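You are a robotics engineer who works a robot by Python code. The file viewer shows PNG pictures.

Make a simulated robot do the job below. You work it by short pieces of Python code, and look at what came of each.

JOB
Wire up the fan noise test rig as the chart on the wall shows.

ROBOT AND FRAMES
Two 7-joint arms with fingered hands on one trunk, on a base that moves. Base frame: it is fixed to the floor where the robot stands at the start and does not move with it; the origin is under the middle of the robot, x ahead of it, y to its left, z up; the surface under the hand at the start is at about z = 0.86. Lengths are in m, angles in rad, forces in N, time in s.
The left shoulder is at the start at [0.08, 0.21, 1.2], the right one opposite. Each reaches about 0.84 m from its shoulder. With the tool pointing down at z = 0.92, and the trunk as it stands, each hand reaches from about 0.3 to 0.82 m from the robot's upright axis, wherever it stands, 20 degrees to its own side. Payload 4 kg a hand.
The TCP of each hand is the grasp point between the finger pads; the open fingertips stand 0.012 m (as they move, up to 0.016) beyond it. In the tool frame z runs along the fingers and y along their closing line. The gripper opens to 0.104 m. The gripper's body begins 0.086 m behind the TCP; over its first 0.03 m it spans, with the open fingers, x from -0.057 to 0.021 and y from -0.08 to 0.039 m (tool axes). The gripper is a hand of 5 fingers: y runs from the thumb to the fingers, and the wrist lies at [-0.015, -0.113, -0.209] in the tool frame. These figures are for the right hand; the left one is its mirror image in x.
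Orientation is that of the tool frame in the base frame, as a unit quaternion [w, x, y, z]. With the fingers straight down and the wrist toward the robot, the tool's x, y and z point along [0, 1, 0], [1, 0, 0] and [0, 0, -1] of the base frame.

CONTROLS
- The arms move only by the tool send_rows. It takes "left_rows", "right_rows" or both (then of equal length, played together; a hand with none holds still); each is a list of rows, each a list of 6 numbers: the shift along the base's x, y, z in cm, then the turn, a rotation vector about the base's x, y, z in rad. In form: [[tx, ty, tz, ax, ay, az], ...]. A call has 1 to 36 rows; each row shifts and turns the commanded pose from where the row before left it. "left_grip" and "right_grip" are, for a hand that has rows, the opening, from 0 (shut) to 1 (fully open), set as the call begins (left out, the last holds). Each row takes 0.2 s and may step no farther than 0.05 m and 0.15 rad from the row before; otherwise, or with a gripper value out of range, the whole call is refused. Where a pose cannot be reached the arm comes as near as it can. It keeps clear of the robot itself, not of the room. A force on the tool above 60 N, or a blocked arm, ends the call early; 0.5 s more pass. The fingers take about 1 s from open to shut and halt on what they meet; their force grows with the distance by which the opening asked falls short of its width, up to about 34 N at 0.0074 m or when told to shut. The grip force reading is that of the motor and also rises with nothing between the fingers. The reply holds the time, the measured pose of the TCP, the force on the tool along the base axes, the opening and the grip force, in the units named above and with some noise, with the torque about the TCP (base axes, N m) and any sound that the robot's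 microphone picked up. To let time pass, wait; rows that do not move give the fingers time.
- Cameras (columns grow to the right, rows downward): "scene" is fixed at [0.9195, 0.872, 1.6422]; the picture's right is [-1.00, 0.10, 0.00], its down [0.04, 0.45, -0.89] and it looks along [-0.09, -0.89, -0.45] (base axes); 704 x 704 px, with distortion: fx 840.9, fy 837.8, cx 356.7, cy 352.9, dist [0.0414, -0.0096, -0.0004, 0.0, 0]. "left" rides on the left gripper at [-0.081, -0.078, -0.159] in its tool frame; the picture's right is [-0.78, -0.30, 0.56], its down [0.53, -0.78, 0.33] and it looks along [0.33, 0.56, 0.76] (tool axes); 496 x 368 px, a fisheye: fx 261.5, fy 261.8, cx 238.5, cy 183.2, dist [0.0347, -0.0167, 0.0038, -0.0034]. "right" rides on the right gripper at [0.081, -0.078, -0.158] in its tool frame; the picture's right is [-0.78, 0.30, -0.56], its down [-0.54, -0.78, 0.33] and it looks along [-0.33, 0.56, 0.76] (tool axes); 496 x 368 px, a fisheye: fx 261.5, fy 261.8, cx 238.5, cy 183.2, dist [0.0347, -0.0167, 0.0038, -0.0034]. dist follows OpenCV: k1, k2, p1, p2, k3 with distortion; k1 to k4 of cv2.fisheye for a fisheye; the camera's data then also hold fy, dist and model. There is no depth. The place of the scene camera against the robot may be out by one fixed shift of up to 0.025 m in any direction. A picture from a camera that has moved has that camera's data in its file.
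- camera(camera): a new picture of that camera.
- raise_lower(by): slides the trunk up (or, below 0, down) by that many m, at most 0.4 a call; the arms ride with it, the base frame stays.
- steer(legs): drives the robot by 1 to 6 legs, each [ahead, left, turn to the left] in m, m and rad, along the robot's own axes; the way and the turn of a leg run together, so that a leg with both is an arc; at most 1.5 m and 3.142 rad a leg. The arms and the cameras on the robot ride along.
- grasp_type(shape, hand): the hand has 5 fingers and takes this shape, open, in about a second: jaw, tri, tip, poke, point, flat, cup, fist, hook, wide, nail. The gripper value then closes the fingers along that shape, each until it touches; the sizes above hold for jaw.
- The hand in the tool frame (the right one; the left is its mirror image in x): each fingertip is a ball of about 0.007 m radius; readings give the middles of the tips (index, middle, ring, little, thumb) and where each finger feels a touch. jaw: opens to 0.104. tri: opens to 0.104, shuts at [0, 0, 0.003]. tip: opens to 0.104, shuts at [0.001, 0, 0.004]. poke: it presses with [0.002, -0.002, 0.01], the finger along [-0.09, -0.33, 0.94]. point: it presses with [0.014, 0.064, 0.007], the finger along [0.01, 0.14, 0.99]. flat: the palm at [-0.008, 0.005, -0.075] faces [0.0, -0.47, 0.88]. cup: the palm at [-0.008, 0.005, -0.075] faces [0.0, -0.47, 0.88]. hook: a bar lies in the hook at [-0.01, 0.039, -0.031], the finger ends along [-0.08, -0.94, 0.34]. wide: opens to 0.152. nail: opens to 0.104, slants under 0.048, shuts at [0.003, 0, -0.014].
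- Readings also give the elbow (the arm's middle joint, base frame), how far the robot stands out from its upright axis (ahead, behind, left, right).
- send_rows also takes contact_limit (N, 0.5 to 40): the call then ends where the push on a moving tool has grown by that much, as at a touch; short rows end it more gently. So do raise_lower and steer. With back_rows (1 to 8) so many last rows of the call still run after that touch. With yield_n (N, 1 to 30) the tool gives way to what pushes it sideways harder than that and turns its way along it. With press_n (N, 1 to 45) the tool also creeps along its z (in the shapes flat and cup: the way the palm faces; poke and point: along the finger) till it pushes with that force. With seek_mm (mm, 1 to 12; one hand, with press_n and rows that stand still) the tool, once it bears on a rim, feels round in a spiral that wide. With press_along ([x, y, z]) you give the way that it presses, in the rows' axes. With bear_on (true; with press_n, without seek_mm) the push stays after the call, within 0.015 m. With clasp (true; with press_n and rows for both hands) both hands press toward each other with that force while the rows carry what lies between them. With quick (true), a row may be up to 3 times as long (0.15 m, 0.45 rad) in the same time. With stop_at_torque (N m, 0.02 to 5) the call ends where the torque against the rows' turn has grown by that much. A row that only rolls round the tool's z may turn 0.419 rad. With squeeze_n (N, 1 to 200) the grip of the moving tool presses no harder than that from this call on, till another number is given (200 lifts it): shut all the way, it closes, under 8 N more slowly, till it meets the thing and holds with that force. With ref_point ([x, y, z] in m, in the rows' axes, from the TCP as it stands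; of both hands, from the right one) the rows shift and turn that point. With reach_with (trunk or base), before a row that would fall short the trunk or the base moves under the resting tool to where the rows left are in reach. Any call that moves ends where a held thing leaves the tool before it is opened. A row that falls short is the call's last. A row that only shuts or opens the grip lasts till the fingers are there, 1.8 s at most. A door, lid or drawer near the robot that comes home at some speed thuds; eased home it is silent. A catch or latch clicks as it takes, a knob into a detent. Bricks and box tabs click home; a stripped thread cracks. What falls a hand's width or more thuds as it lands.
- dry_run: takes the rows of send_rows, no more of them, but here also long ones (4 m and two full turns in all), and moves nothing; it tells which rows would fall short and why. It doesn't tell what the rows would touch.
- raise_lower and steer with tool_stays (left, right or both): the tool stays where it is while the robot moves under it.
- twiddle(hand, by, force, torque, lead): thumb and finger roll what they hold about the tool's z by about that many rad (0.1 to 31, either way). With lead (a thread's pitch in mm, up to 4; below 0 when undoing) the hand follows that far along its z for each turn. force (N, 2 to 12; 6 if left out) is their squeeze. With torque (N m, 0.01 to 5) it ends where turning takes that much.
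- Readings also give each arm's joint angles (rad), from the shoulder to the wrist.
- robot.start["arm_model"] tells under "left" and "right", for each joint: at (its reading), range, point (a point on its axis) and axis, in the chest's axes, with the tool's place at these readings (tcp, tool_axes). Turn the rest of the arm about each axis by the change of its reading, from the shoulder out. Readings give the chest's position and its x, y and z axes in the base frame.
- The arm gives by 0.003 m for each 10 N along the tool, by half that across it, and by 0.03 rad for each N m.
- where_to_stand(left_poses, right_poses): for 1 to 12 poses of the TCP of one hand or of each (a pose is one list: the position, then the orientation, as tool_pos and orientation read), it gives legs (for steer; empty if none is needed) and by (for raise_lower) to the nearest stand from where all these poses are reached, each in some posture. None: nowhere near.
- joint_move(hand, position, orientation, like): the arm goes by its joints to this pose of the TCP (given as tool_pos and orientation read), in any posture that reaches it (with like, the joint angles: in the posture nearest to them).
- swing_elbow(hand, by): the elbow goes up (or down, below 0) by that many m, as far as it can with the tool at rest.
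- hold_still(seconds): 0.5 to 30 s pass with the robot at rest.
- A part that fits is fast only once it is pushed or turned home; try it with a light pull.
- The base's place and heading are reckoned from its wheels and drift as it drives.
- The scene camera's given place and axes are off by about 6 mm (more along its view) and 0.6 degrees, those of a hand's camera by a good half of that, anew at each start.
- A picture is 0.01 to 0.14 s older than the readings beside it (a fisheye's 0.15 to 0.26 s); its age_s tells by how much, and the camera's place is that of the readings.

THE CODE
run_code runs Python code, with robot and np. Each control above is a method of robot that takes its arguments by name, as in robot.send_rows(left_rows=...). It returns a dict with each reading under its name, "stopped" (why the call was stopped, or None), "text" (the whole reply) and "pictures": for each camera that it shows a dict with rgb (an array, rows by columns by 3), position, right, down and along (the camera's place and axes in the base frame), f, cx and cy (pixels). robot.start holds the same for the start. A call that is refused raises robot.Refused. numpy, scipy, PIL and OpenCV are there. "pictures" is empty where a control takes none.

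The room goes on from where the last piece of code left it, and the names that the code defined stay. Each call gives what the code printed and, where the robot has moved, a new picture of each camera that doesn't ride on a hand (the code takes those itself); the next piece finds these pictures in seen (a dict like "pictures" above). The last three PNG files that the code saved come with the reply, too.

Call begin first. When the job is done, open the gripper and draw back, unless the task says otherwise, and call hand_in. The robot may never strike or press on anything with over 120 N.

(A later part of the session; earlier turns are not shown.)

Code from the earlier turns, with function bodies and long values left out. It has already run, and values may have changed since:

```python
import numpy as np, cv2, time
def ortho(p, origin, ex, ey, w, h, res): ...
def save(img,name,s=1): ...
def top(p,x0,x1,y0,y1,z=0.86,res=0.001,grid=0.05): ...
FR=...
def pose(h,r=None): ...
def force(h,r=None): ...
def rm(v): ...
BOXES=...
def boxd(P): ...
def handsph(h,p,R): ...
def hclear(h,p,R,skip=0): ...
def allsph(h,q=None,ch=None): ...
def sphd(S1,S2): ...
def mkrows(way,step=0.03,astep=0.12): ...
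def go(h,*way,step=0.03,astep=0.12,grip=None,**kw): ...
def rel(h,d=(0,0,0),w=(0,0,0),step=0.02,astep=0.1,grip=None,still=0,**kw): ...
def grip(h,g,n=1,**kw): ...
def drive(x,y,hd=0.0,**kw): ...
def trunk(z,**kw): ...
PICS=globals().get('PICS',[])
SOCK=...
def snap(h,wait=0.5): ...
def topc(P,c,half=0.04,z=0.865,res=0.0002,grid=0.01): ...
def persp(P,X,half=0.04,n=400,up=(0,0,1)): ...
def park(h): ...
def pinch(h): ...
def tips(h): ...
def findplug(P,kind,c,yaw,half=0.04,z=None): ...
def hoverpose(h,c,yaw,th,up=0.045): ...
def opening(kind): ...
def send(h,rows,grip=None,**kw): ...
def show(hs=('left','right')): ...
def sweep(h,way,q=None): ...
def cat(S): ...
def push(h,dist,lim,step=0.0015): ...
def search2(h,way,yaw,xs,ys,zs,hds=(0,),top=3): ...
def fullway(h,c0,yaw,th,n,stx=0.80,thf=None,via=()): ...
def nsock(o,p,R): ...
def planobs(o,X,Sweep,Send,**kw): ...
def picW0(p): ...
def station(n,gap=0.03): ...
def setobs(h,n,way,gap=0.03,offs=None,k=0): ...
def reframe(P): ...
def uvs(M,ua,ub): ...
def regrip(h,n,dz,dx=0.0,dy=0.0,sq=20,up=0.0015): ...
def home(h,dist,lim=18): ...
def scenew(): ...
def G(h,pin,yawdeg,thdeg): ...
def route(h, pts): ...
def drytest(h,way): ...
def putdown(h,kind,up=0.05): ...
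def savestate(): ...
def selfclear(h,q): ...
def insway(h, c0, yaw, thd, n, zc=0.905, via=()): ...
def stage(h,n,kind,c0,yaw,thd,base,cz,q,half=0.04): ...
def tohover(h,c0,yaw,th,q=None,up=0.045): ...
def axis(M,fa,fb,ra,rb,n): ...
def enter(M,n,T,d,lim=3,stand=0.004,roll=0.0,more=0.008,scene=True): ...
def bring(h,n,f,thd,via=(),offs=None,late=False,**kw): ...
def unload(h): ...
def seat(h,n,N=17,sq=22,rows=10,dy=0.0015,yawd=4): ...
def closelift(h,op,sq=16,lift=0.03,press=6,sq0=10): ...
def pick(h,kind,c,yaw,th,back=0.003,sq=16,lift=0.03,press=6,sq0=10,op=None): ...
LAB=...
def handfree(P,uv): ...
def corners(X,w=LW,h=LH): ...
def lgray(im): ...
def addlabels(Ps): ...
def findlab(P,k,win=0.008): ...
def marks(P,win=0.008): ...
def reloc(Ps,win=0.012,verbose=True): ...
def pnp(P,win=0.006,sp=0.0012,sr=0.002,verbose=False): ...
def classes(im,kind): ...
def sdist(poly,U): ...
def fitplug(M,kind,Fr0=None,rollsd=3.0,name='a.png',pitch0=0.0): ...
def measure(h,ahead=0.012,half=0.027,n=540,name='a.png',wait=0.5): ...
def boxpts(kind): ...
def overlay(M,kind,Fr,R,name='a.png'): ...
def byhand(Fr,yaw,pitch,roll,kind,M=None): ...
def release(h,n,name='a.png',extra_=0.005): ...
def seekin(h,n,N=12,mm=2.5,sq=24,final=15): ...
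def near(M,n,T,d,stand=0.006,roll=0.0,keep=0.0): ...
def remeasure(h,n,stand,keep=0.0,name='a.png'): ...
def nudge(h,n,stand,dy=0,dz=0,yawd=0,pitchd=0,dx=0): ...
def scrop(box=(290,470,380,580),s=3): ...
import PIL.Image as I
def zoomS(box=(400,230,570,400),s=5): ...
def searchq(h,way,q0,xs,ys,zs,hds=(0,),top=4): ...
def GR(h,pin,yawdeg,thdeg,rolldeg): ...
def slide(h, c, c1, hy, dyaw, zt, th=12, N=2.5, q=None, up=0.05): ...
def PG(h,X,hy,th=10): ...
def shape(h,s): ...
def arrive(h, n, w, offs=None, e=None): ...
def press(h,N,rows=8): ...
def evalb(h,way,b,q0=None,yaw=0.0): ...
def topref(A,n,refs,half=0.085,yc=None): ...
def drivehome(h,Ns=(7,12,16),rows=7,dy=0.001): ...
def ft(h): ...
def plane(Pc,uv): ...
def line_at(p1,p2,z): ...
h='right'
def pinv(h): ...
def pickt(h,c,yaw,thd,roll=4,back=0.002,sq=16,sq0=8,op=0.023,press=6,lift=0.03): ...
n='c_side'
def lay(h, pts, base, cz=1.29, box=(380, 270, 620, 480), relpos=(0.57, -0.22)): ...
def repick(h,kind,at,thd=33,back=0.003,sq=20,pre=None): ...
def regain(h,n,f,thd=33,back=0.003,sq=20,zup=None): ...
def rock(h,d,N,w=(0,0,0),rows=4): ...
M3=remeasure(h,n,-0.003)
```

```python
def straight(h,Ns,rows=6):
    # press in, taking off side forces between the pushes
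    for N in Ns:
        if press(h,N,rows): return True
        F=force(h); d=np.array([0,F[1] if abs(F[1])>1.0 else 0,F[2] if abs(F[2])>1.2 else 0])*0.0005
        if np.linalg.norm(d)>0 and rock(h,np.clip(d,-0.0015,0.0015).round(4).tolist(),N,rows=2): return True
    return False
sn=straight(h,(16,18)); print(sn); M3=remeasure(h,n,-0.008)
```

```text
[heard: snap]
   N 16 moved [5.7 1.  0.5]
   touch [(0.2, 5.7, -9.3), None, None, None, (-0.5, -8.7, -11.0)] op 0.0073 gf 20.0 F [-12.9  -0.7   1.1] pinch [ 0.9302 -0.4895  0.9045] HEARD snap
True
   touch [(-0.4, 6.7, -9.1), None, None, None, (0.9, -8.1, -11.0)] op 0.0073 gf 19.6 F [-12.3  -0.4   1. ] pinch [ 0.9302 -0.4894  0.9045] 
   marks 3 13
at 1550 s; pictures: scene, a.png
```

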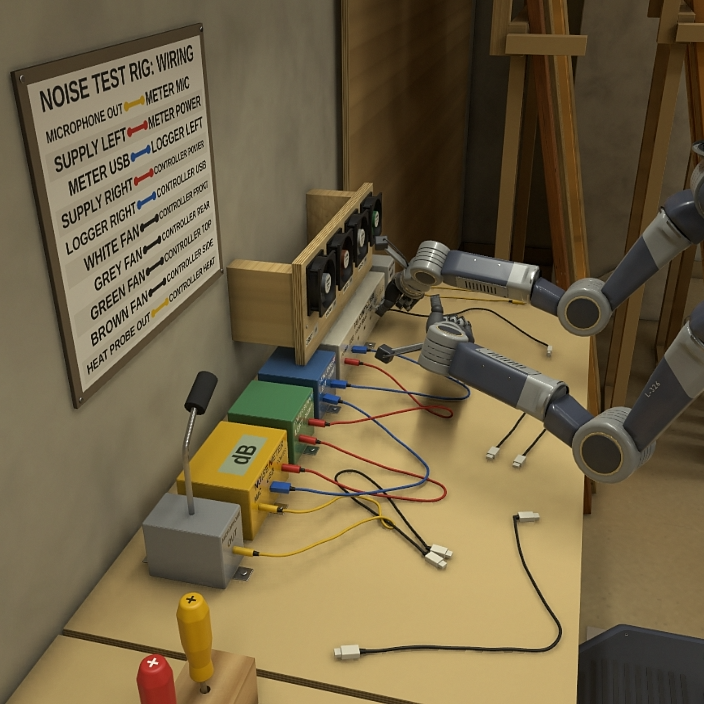

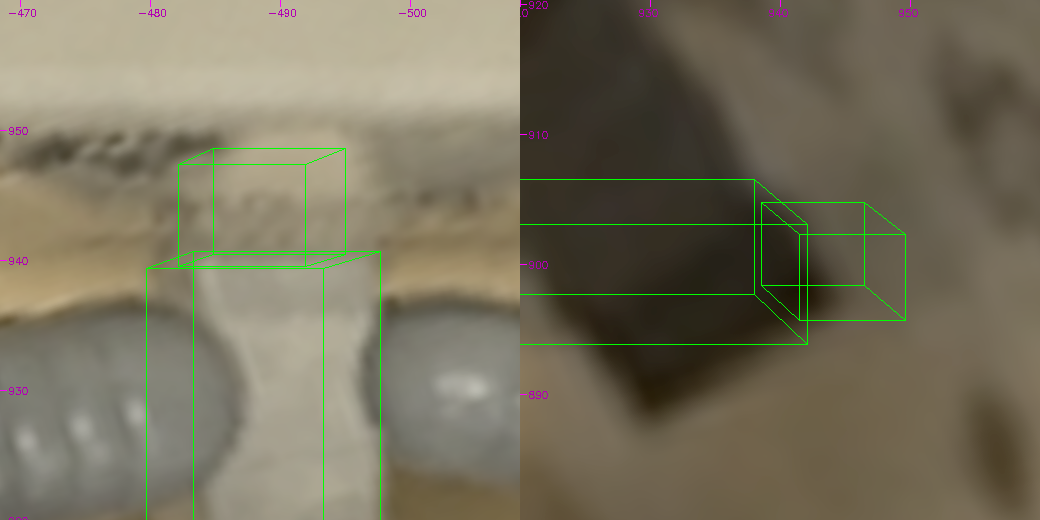

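```python
release(h,n,extra_=0.006)
BOXES[5]=((0.995,-0.650,0.95),(1.005,-0.638,1.12))
c0=np.array([0.648,-0.672]); yw=np.pi; n='p_out'; st=station(n)
for th,ro in ((12,25),(12,32),(12,38),(16,25),(16,32)):
    Pp,rr=handsph(h,*GR(h,SOCK[n]-[0.016,0,-0.003],0,th,ro)); print(th,ro,((boxd(Pp)-rr)*1000).round(0),Pp[-1].round(3))
w1=route(h,[([c0[0],c0[1],0.867],180,13),([c0[0],c0[1],0.90],180,13),([0.68,-0.62,0.94],90,13),([0.72,-0.60,0.94],20,13)])
o=search2(h,w1,yw,[0.08,0.13,0.17,0.22],[-0.52,-0.44,-0.36],[1.24,1.30],hds=(0,0.15,0.3))
w2=[G(h,[0.72,-0.60,0.94],20,13),GR(h,st-[0.04,0,0],0,13,32),GR(h,SOCK[n]-[0.012,0,0],0,13,32),G(h,SOCK[n]-[0.022,0,0],0,32),G(h,SOCK['c_heat']-[0.012,0,0],0,32)]
for b in [(0.24,-0.30,1.25,0),(0.27,-0.35,1.25,0),(0.27,-0.42,1.26,0),(0.28,-0.36,1.28,0.15),(0.30,-0.30,1.28,0),(0.26,-0.42,1.28,0.15),(0.30,-0.38,1.3,0.0)]: evalb(h,w2[1:],b)
```

```text
12 25 [ 6.  6. 13.  8. 22. 42. 53. 19. 58. 33. 39. 48. 42. -0.] [ 0.97  -0.641  1.077]
12 32 [ 6.  6. 13.  8. 22. 41. 50. 22. 59. 33. 36. 61. 56.  2.] [ 0.97  -0.662  1.076]
12 38 [ 6.  6. 13.  9. 22. 38. 46. 25. 61. 33. 35. 73. 72. 14.] [ 0.97  -0.68   1.073]
16 25 [ 6.  6. 15. 11. 23. 43. 50. 23. 62. 36. 43. 55. 53. 11.] [ 0.959 -0.642  1.08 ]
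16 32 [ 6.  6. 15. 11. 23. 39. 46. 25. 63. 36. 40. 66. 65. 13.] [ 0.959 -0.664  1.079]
  plan right 0.35 (0.08, -0.52, 1.3, 0.15) [ 0.48  1.06 -1.23  0.38  1.73 -1.44 -1.61] [ 0.12  0.86 -0.88  0.98 -0.05 -1.66  1.98] m 0.35 q2 0.71 c 0.079
  plan right 0.34 (0.08, -0.44, 1.3, 0.3) [ 0.86  1.06 -1.3   0.43  1.73 -1.53 -1.74] [ 0.6   0.68 -0.9   1.29 -0.15 -1.65  1.78] m 0.35 q2 0.56 c 0.145
  plan right 0.34 (0.13, -0.44, 1.3, 0.0) [ 0.51  1.05 -1.3   0.45  1.74 -1.5  -1.68] [ 0.21  0.75 -0.94  1.21 -0.09 -1.67  1.87] m 0.34 q2 0.64 c 0.118
   (0.24, -0.3, 1.25, 0) e 0.0000 m 0.34 c 0.057 q2 0.81 [ 0.53  0.82 -0.46  1.05  0.26 -1.61  1.57] [ 0.1   0.85 -0.65  0.81 -0.34 -1.37  2.21] True
   (0.27, -0.35, 1.25, 0) e 0.0000 m 0.40 c 0.057 q2 0.70 [ 0.49  0.69 -0.47  1.27  0.21 -1.7   1.66] [ 0.01  0.78 -0.61  0.93 -0.4  -1.49  2.25] True
   (0.27, -0.42, 1.26, 0) e 0.0000 m 0.39 c 0.057 q2 0.71 [ 0.33  0.64 -0.46  1.3   0.16 -1.71  1.81] [-0.2   0.85 -0.54  0.75 -0.43 -1.51  2.37] True
   (0.28, -0.36, 1.28, 0.15) e 0.0000 m 0.40 c 0.057 q2 0.52 [ 0.69  0.52 -0.45  1.4   0.14 -1.68  1.6 ] [ 0.18  0.61 -0.58  1.08 -0.5  -1.49  2.25] True
   (0.3, -0.3, 1.28, 0) e 0.0000 m 0.45 c 0.057 q2 0.57 [ 0.64  0.6  -0.48  1.3   0.21 -1.64  1.53] [ 0.17  0.62 -0.64  1.08 -0.45 -1.43  2.2 ] True
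   (0.26, -0.42, 1.28, 0.15) e 0.0000 m 0.40 c 0.057 q2 0.61 [ 0.52  0.55 -0.44  1.35  0.12 -1.68  1.75] [-0.02  0.74 -0.52  0.85 -0.48 -1.5   2.36] True
   (0.3, -0.38, 1.3, 0.0) e 0.0000 m 0.46 c 0.057 q2 0.56 [ 0.48  0.52 -0.49  1.35  0.14 -1.62  1.7 ] [-0.08  0.68 -0.58  0.91 -0.48 -1.46  2.37] True
at 1555 s; pictures: scene, a.png
```

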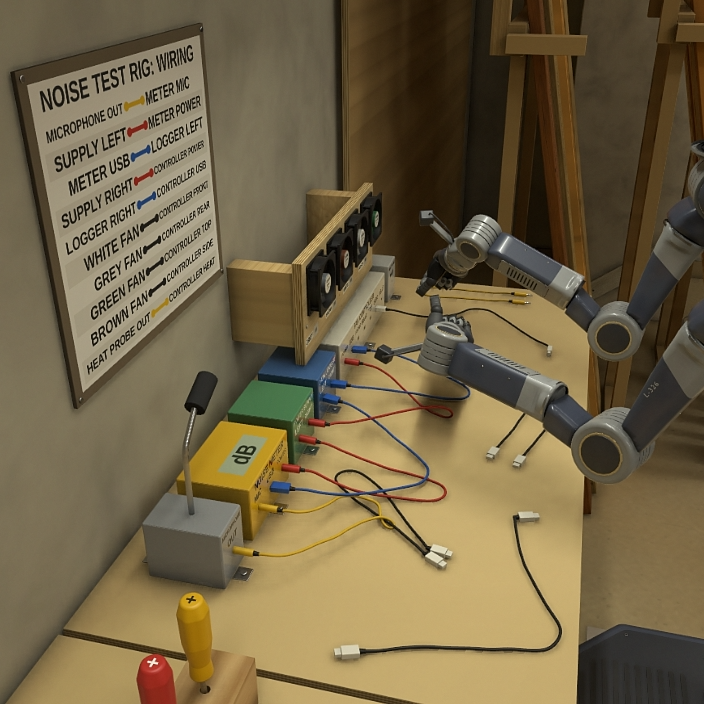

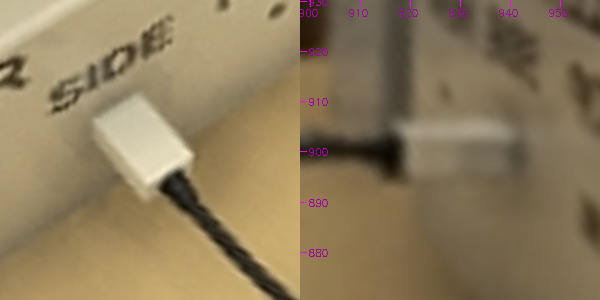

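```python
rel('left',[-0.06,0.03,0.08],step=0.04); park('left'); rel(h,[-0.10,0,0.08],step=0.04)
drive(0.15,-0.46,0.1); trunk(1.27); grip(h,opening('jack'))
tohover(h,c0,yw,np.radians(12),np.array([0.7,1.08,-1.3,0.65,1.74,-1.5,-1.6])); show(h)
A=snap(h); f,im=findplug(A,'jack',c0,yw,half=0.035); save(im,'a.png')
```

```text
t 1573.3 base [ 0.1516 -0.4525  0.096 ] cz 1.268
  right [ 0.6779 -0.6837  0.891 ] z [-0.2   0.   -0.98] F [-0.2 -0.1 -0.5] op 0.0219 q [ 0.74  1.1  -1.27  0.72  1.7  -1.58 -1.5 ]
   plug jack [ 0.6513 -0.6715] yaw 180.0 len 29.0 wid 11.4
at 1574 s; pictures: scene, a.png
```

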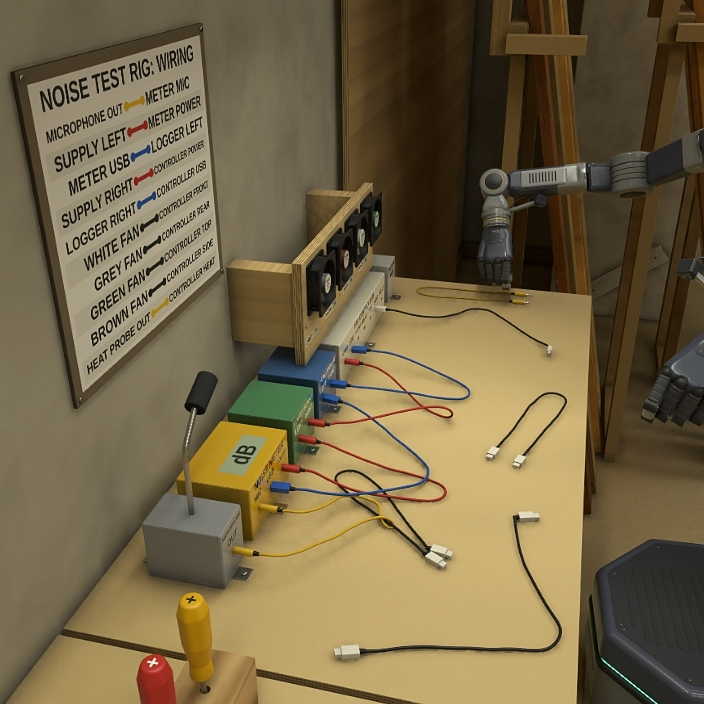

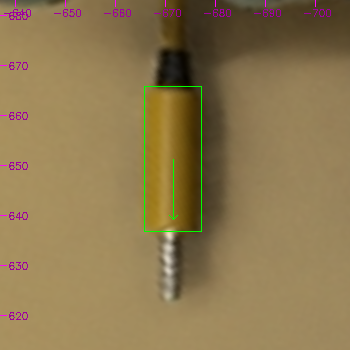

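```python
wv=route(h,[([0.645,-0.668,0.895],180,12),([0.62,-0.65,0.905],120,12),([0.68,-0.625,0.91],45,12),([0.78,-0.63,0.895],5,12)])
if drytest(h,wv):
    ok=pick(h,'jack',f[0],f[1],np.radians(12),sq=15); print(ok)
    if ok:
        go(h,*wv,step=0.03,astep=0.14); tips(h); putdown(h,'jack'); show(h)
        A=snap(h); save(top(A,0.58,0.96,-0.78,-0.45,z=0.864,res=0.0004),'a.png'); save(zoomS((380,250,600,370),6),'b.png')
```

```text
[stopped in row 6 (right hand): contact]
   touch [(1.0, 7.7, -8.6), None, None, None, (-0.3, -9.0, -10.4)] op 0.0072 gf 7.7 F [0.3 0.1 6.1] pinch [ 0.6558 -0.6702  0.8678] 
   touch [(3.2, 1.7, -12.5), None, None, None, (2.2, -7.3, -13.5)] op 0.003 gf 6.3 F [0.4 0.  0.4] pinch [ 0.655  -0.672   0.8946] 
True
   touch [(2.1, 2.3, -10.3), None, None, None, (3.3, -7.1, -12.4)] op 0.0032 gf 6.6 F [-0.7 -0.6 -0.5] pinch [ 0.7798 -0.6289  0.897 ] 
   [stopped in row 3 (right hand): contact]
t 1593.3 base [ 0.1516 -0.4525  0.096 ] cz 1.2688
  right [ 0.7802 -0.6287  0.9033] z [ 0.21  0.02 -0.98] F [0.1 0.1 0.6] op 0.0212 q [ 0.17  0.89 -0.82  0.92 -0.07 -1.72  2.02]
at 1594 s; pictures: scene, a.png, b.png
```

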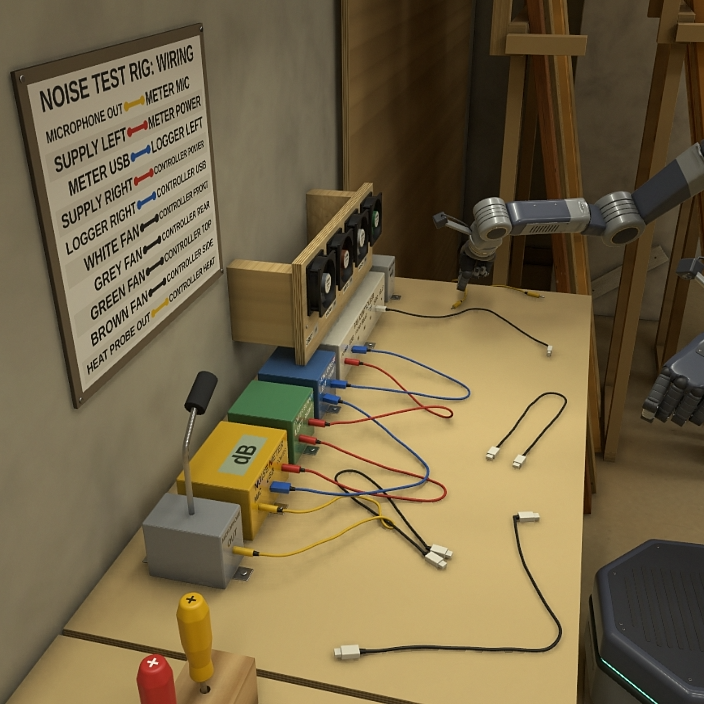

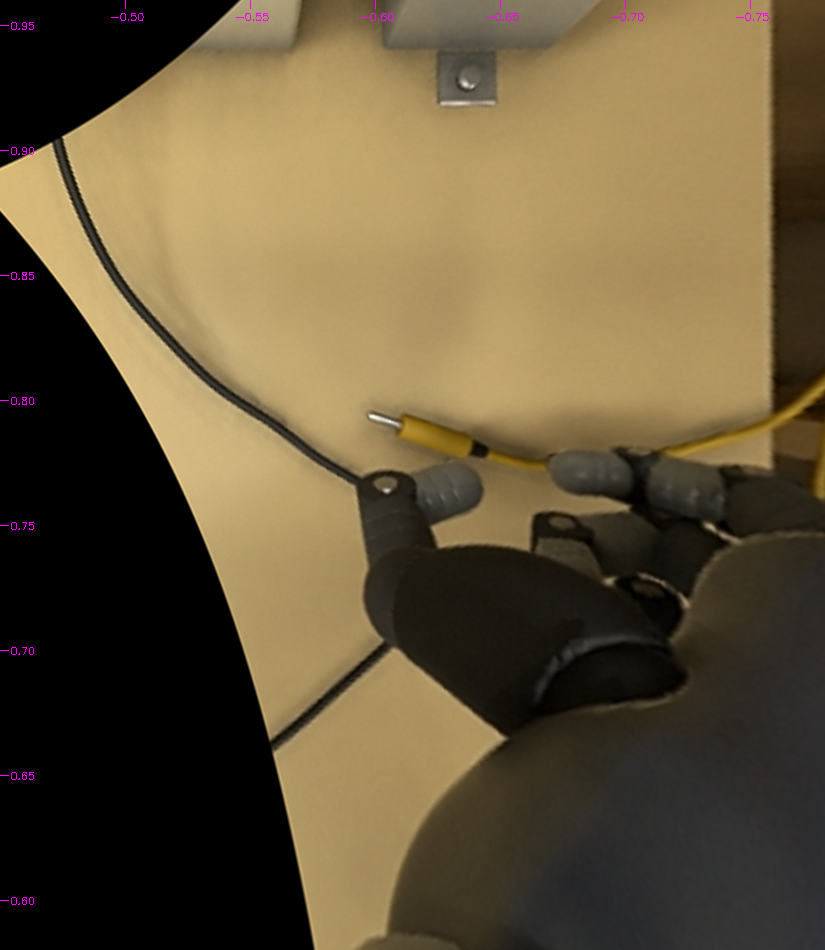

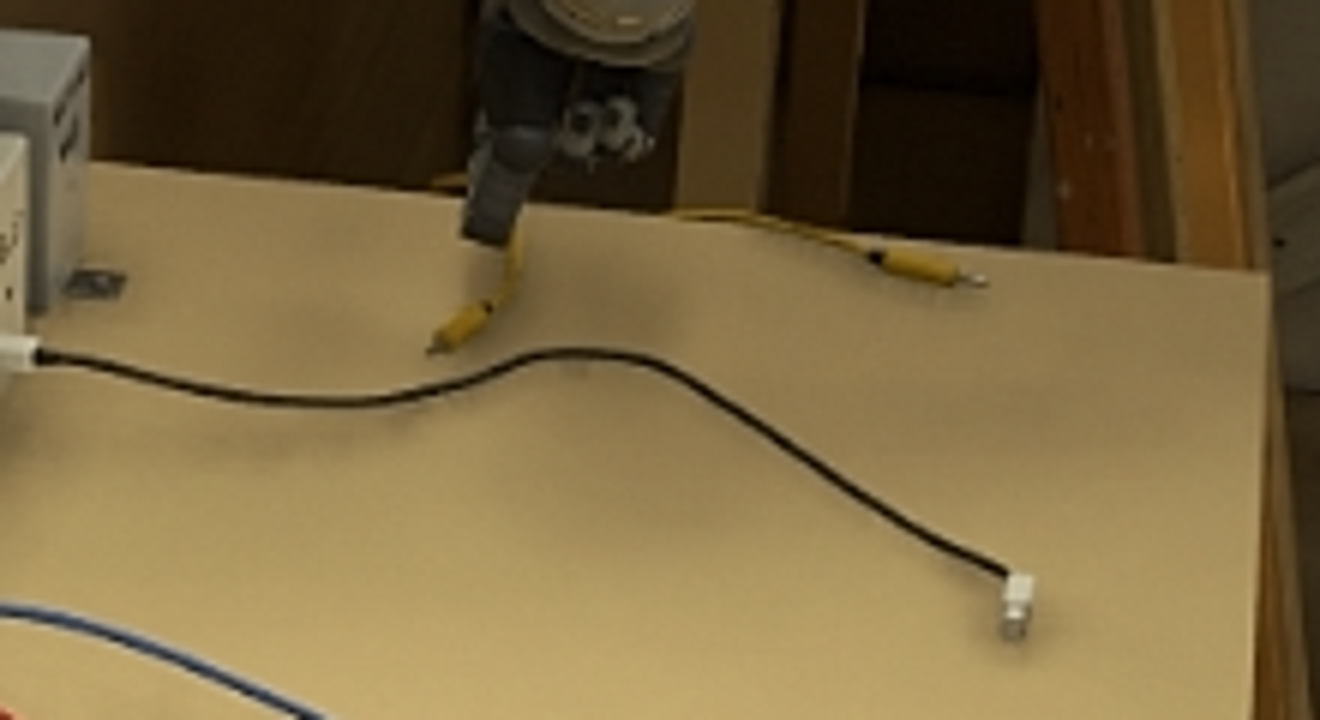

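```python
go(h,G(h,[0.62,-0.70,0.99],35,20),step=0.03); A=snap(h); save(top(A,0.52,0.96,-0.90,-0.50,z=0.864,res=0.0004),'a.png'); save(np.array(I.fromarray(A['rgb']).resize((992,736),I.LANCZOS)),'b.png')
```

```text
at 1596 s; pictures: scene, a.png, b.png
```

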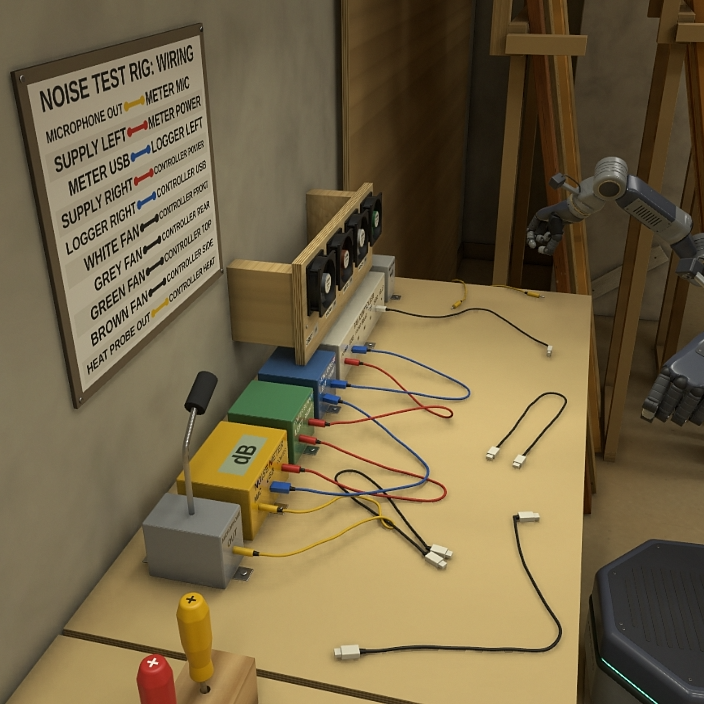

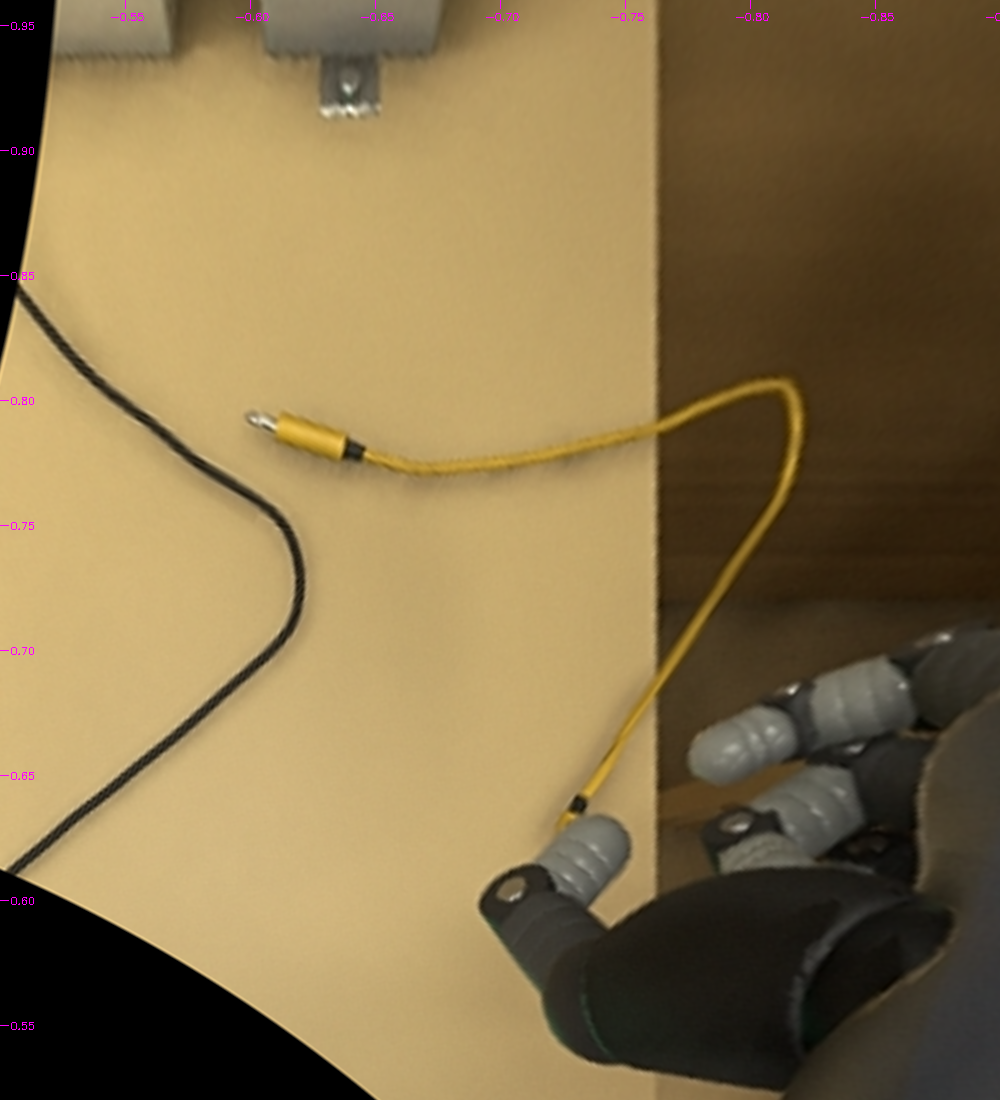

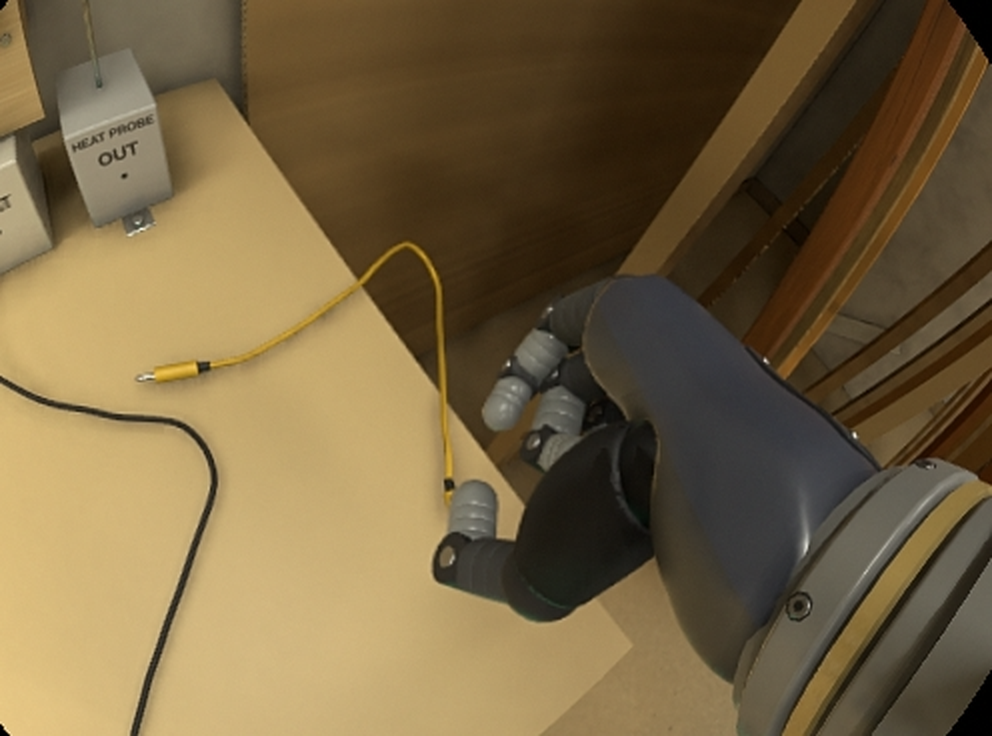

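```python
c0=np.array([0.787,-0.624]); yw=np.radians(72); TH,RO=15,36
go(h,G(h,[0.70,-0.60,1.0],45,20),step=0.03); drive(0.27,-0.34,0.0,tool_stays='right'); 
go(h,G(h,[0.80,-0.60,0.95],10,30),step=0.03); A=snap(h); reloc([A])
A,_=pnp(A); A['seen']={'c_top','c_side','c_heat','p_out'}; addlabels([A]); print(list(LAB)[-6:], A['position'])
st=station(n)
wP=route(h,[([c0[0],c0[1],0.868],72,TH),([c0[0],c0[1],0.897],72,TH),([0.80,-0.62,0.91],20,TH)])+[GR(h,st-[0.03,0,0],0,TH,RO),GR(h,st,0,TH,RO)]
eP=[GR(h,SOCK[n]-[0.016,0,0],0,TH,RO),G(h,SOCK[n]-[0.024,0,0],0,32)]
hp=hoverpose(h,c0,yw,np.radians(TH))
if drytest(h,[hp]+wP+eP):
    go(h,hp,step=0.03); setobs(h,n,wP+eP); A=snap(h); f,im=findplug(A,'jack',c0,yw,half=0.035); save(im,'a.png'); show(h)
```

```text
reloc n=3 [ 2.3 -3.1  0.4 -3.7] med px 0.21
['browna', 'whitea', 'greena', 'c_sidea', 'c_heata', 'p_outb'] [ 0.7815 -0.5322  1.1156]
  obs 10 4.78 [ 0.7771 -0.4511  1.0061] [ 0.23 -0.9   0.36] [ 0.01  0.43 -0.36  1.27  1.39 -1.19  2.04] (-0.08, 0.38, 0.1) (337, 120) socks 2
   plug jack [ 0.7854 -0.6297] yaw 72.0 len 28.7 wid 11.4
t 1616.1 base [ 0.2735 -0.3417 -0.0057] cz 1.2671
  right [ 0.7675 -0.6483  0.8897] z [ 0.08  0.24 -0.97] F [-0.2  0.2  0.3] op 0.0212 q [ 1.41  0.49 -1.33  1.7   0.5  -1.11  0.4 ]
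at 1616 s; pictures: scene, a.png
```

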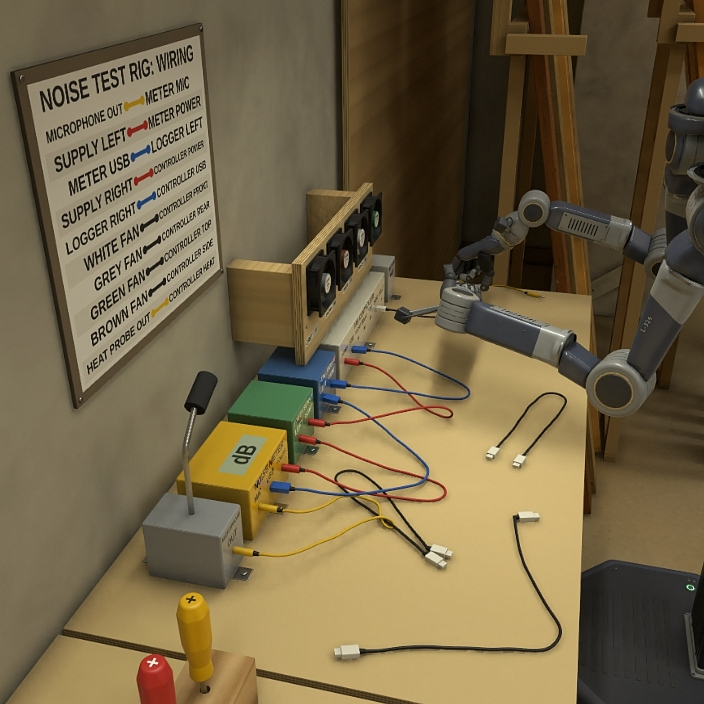

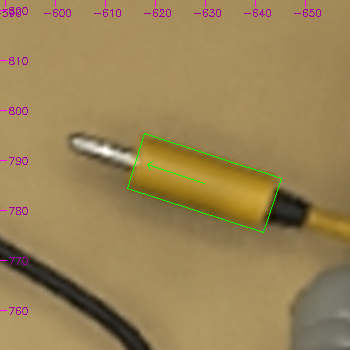

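```python
ok=pick(h,'jack',f[0],f[1],np.radians(TH),sq=15); print(ok)
if ok:
    go(h,*wP[3:],step=0.025,astep=0.13); M=measure(h,ahead=0.016,half=0.03,wait=0.8); show(h)
```

```text
[stopped in row 5 (right hand): contact]
   touch [(0.4, 9.0, -8.7), None, None, None, (-0.8, -9.6, -11.4)] op 0.007 gf 6.8 F [-0.7  0.3  6.5] pinch [ 0.7836 -0.6336  0.8676] 
   touch [(3.9, 3.1, -12.4), None, None, None, (3.7, -6.4, -12.8)] op 0.0043 gf 6.7 F [ 0.7 -0.1  0.7] pinch [ 0.7828 -0.6351  0.8932] 
True
   touch [(3.6, 3.1, -12.0), None, None, None, (4.1, -5.6, -12.8)] op 0.0035 gf 7.3 F [ 0.  -0.  -0.3] pinch [ 0.8805 -0.6421  0.9058] 
   marks seen 0 10 c [ 0.8965 -0.6421  0.9028]
t 1627.4 base [ 0.2735 -0.3417 -0.0057] cz 1.2661
  right [ 0.8813 -0.635   0.8927] z [ 0.26  0.57 -0.78] F [ 0.  -0.  -0.3] op 0.0035 q [ 0.55  0.82 -0.63  1.04  0.43 -1.52  1.71]
at 1627 s; pictures: scene, a.png
```

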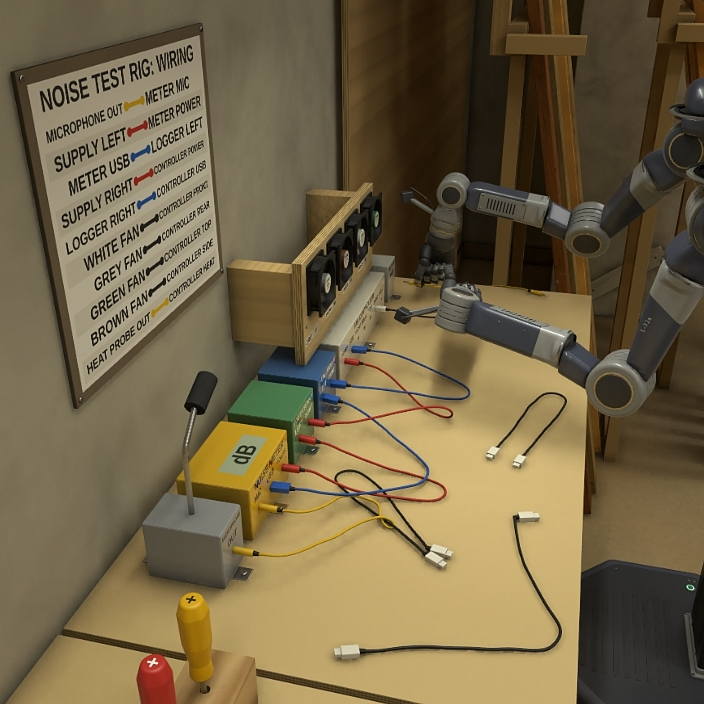

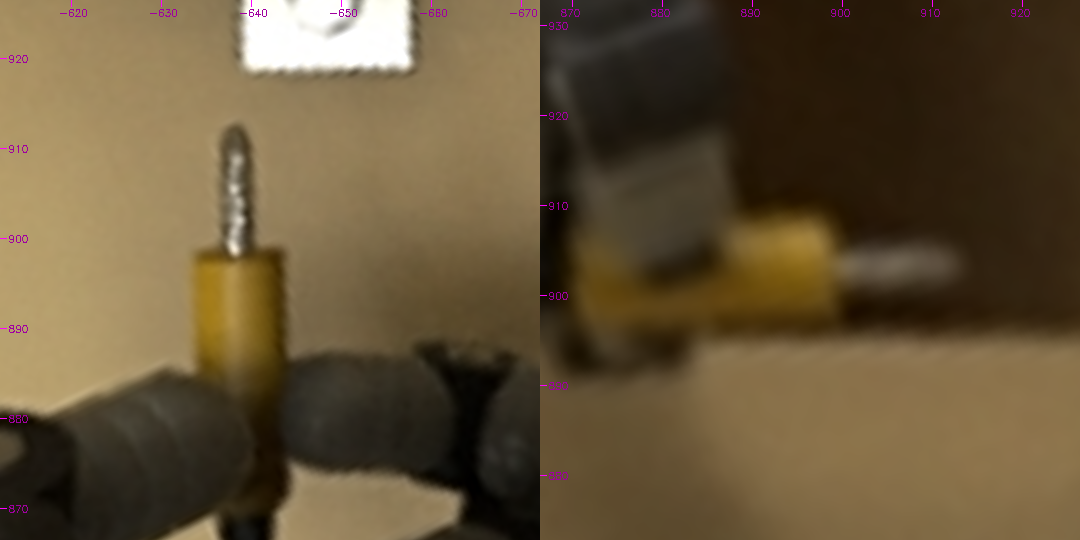

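```python
def tabfix(A,y0=SOCK['p_out'][1]):
    im=ortho(A,[0.926,y0+0.02,0.862],[0,-1,0],[-1,0,0],0.04,0.006,0.0001).astype(float); pr=im[:,:,2].mean(0); lo=np.median(np.r_[pr[:50],pr[-50:]]); hi=np.median(pr[150:250]); m=np.where((pr-lo)/(hi-lo)>0.5)[0]
    yc=y0+0.02-(m[0]+m[-1]+1)/2*0.0001; print('   tab y %.4f width %.1f  contrast %.0f'%(yc,(m[-1]-m[0])*0.1,hi-lo)); return yc-y0
for Pq in [p for p in PICS if p['hand']=='right' and abs(p['r']['time_s']-908)<1.5][-1:]+[A2 for A2 in [p for p in PICS if p['hand']=='right' and abs(p['r']['time_s']-1313)<1.2][-1:]]: tabfix(Pq)
b=tabfix(M['A']); M['A']=dict(M['A']); M['A']['position']=M['A']['position']-[0,b,0]; ub=b/(2*M['half']/M['n'])
T,d=axis(M,(240+ub,256),(833,270),(247+ub,508),(580,276),n); print(T,d)
```

```text
tab y -0.6438 width 24.7  contrast -19
   tab y -0.6434 width 25.3  contrast -10
   tab y -0.6423 width 22.6  contrast 162
   pt [ 0.8984 -0.6403  0.9033] [array([-0.4, -0.1]), array([-0.2,  0.1])]
   pt [ 0.8704 -0.6409  0.9025] [array([-0.6, -0.2]), array([-0.2,  0.2])]
[ 0.9124 -0.64    0.9036] [0.9994 0.0226 0.0269]
at 1627 s; pictures: none, as the robot has not moved
```

```python
FR['t']=FR['t']-np.array([0,b,0]); M2=near(M,n,T,d,stand=0.005); tabfix(M2['A']); save(topc(M2['A'],[0.925,SOCK[n][1]],0.04,z=0.9003,res=0.00012),'b.png')
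```

```text
pitch 1.5 yaw 1.3 new tilt 14.5 clear 0.018
   observer aside 0.00 gap 0.190
   arrival error [-0.1 -1.9 -1.3]
   touch [(3.0, 2.5, -11.7), None, None, None, (3.0, -6.8, -12.7)] op 0.0035 gf 7.2 F [-0.1 -0.2 -0.3] pinch [ 0.9028 -0.6483  0.9017] 
   marks 0 9
   tab y -0.6424 width 22.3  contrast 152
at 1629 s; pictures: scene, a.png, b.png
```

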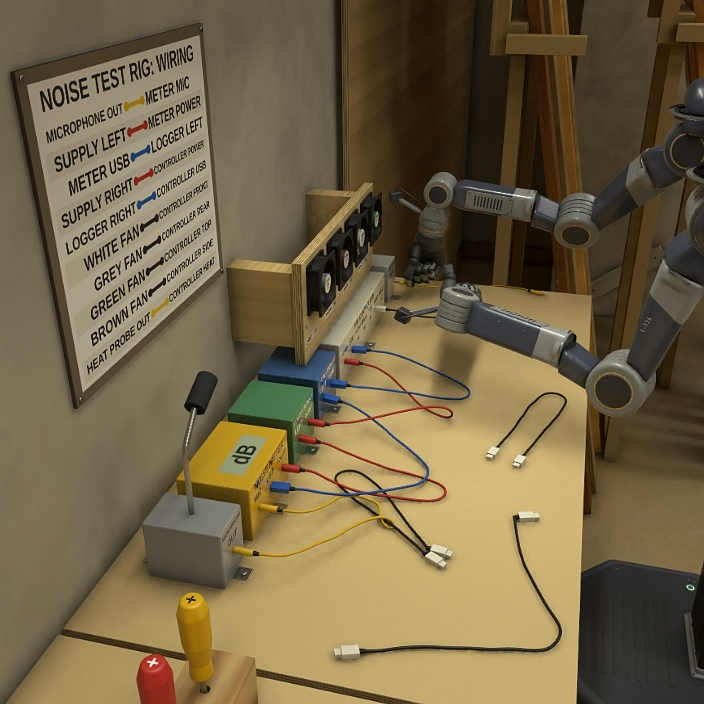

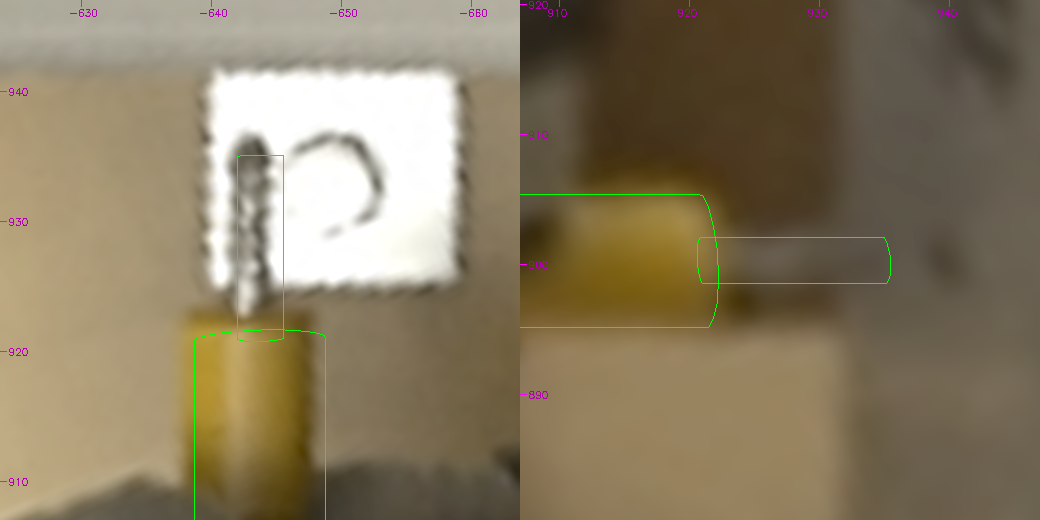

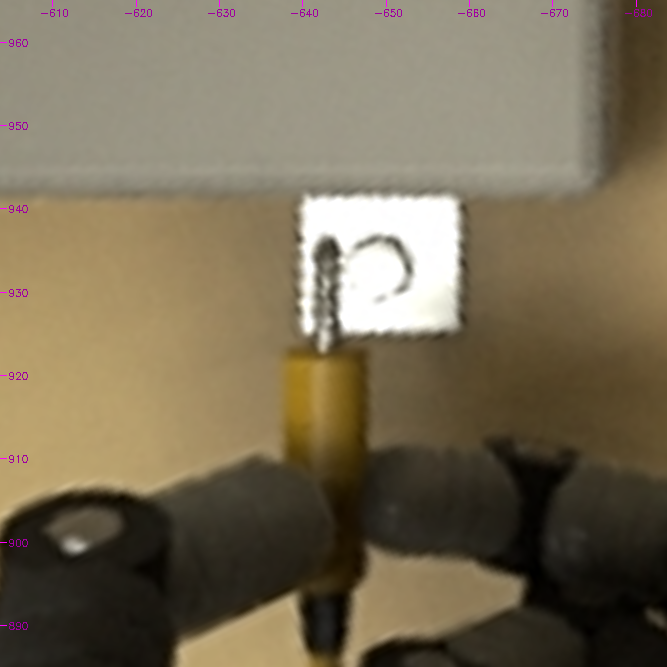

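```python
rel(h,[0.001,0.0005,0.0],still=2); m,r=push(h,0.014,2.5,step=0.001); M3=remeasure(h,n,0.0035-m); tabfix(M3['A'])
```

```text
[stopped in row 12 (right hand): contact]
   moved [ 8.3 -1.1 -0.2]
   touch [(9.1, 3.2, -9.3), None, None, None, (6.3, -5.7, -10.8)] op 0.0033 gf 12.4 F [-2.1 -1.5 -2.3] pinch [ 0.9116 -0.6478  0.9011] 
   touch [(2.7, 3.5, -11.1), None, None, None, (4.6, -5.3, -12.0)] op 0.0029 gf 6.7 F [-2.   0.2 -0.6] pinch [ 0.9122 -0.6477  0.9024] 
   marks 0 9
   tab y -0.6470 width 33.4  contrast -12
at 1633 s; pictures: scene, a.png
```

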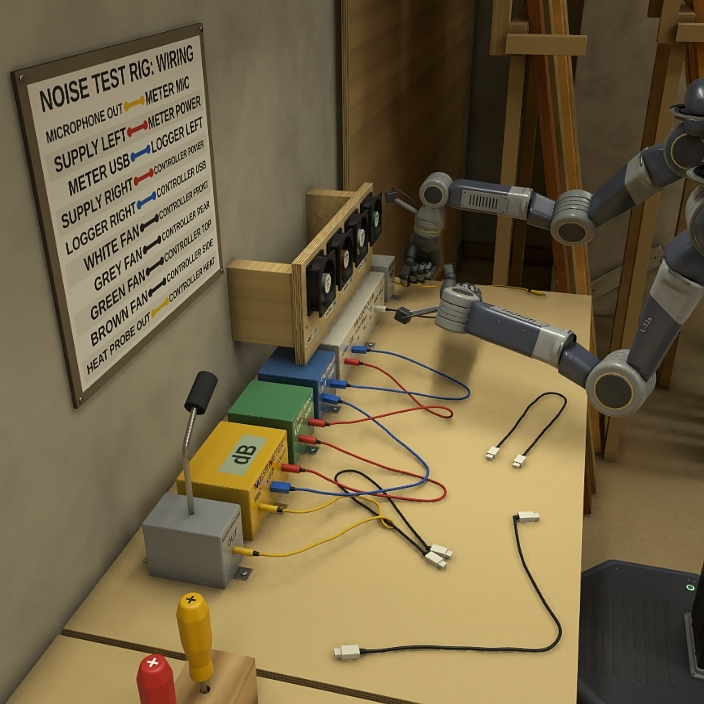

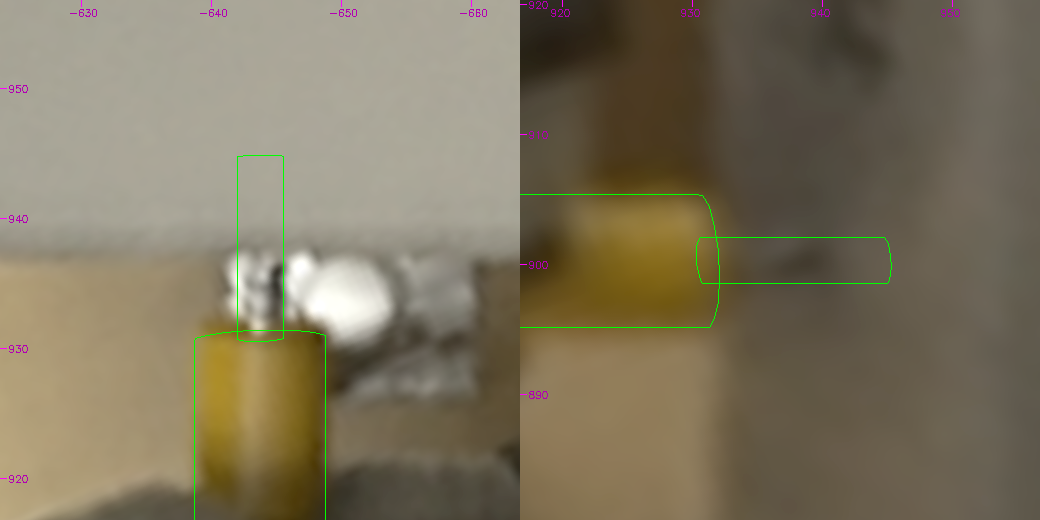

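```python
grip(h,0.0,squeeze_n=15); press(h,5.5,5); unload(h); M3=remeasure(h,n,-0.007)
```

```text
N 5.5 moved [ 2.2  0.2 -2. ]
   touch [(7.2, 2.7, -8.9), None, None, None, (6.9, -5.9, -9.8)] op 0.0027 gf 14.9 F [-3.   0.3  0.2] pinch [ 0.9144 -0.6476  0.9008] 
   touch [(1.7, 1.8, -10.3), None, None, None, (4.9, -6.2, -11.3)] op 0.0029 gf 8.1 F [1.8 0.5 1.1] pinch [ 0.9138 -0.6468  0.902 ] 
   marks 0 9
at 1636 s; pictures: scene, a.png
```

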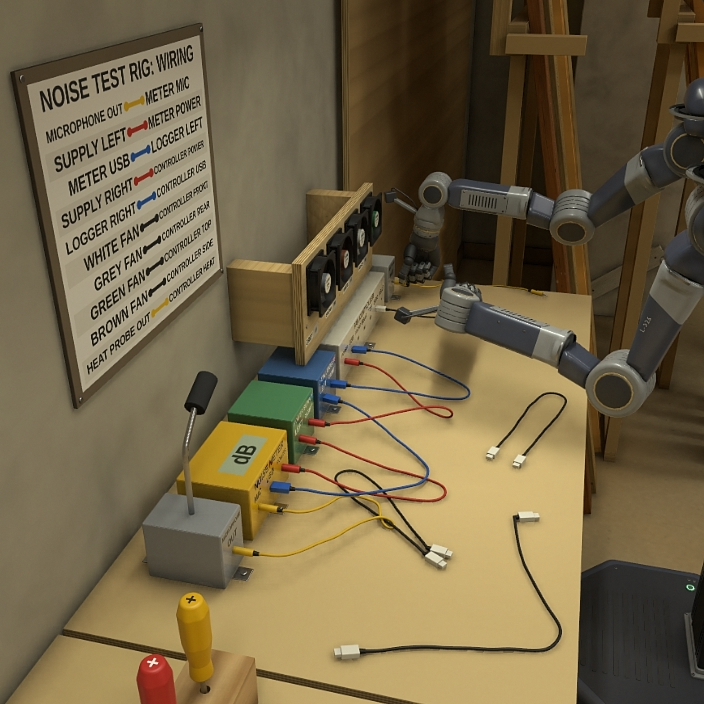

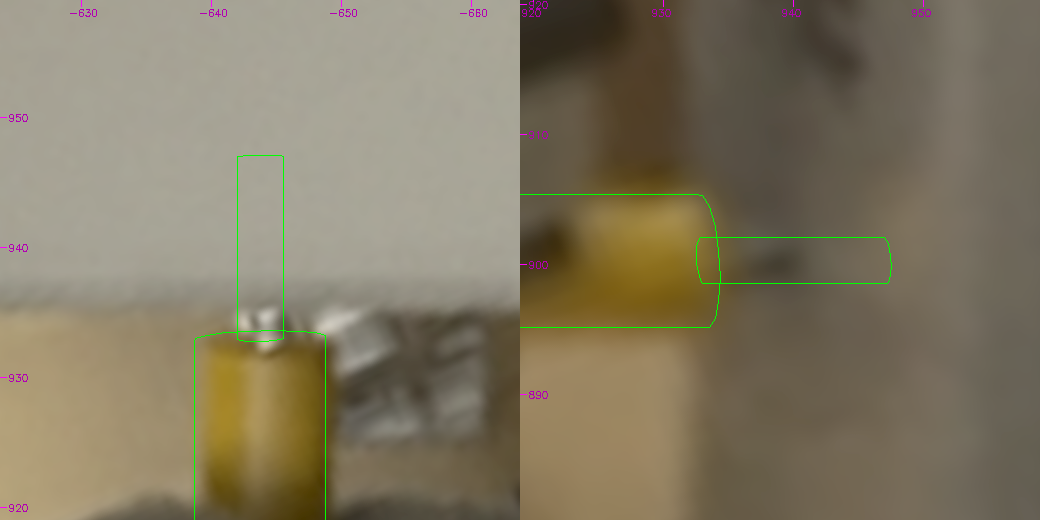

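```python
grip(h,0.019/0.104,n=1); pc=np.array([0.9155,-0.6448,0.9005])
wv=[GR(h,pc+[0,-0.001,0.001],0,30,30),GR(h,pc,0,32,15),G(h,pc,0,32)]; print([round(hclear(h,*w_,skip=7),3) for w_ in wv], sphd(cat(sweep(h,[pose(h)]+wv)),allsph('left')))
go(h,*wv,step=0.004,astep=0.06); send(h,[[0.]*6]*3); tips(h)
e_=np.array([0.9155,-0.6445,0.8992])-pinch(h); rel(h,e_,still=3); tips(h); M3=remeasure(h,n,-0.007)
```

```text
[np.float64(0.047), np.float64(0.031), np.float64(0.019)] 0.051910561628765325
   touch None op 0.0193 gf 0.1 F [ 0.1 -0.   0.3] pinch [ 0.9167 -0.6452  0.9001] 
   touch None op 0.0193 gf 0.0 F [-0.2  0.2  0.1] pinch [ 0.914  -0.6447  0.8981] 
   touch None op 0.0193 gf 0.0 F [ 0.3 -0.   0.2] pinch [ 0.914  -0.6447  0.8979] 
   marks 0 9
at 1645 s; pictures: scene, a.png
```

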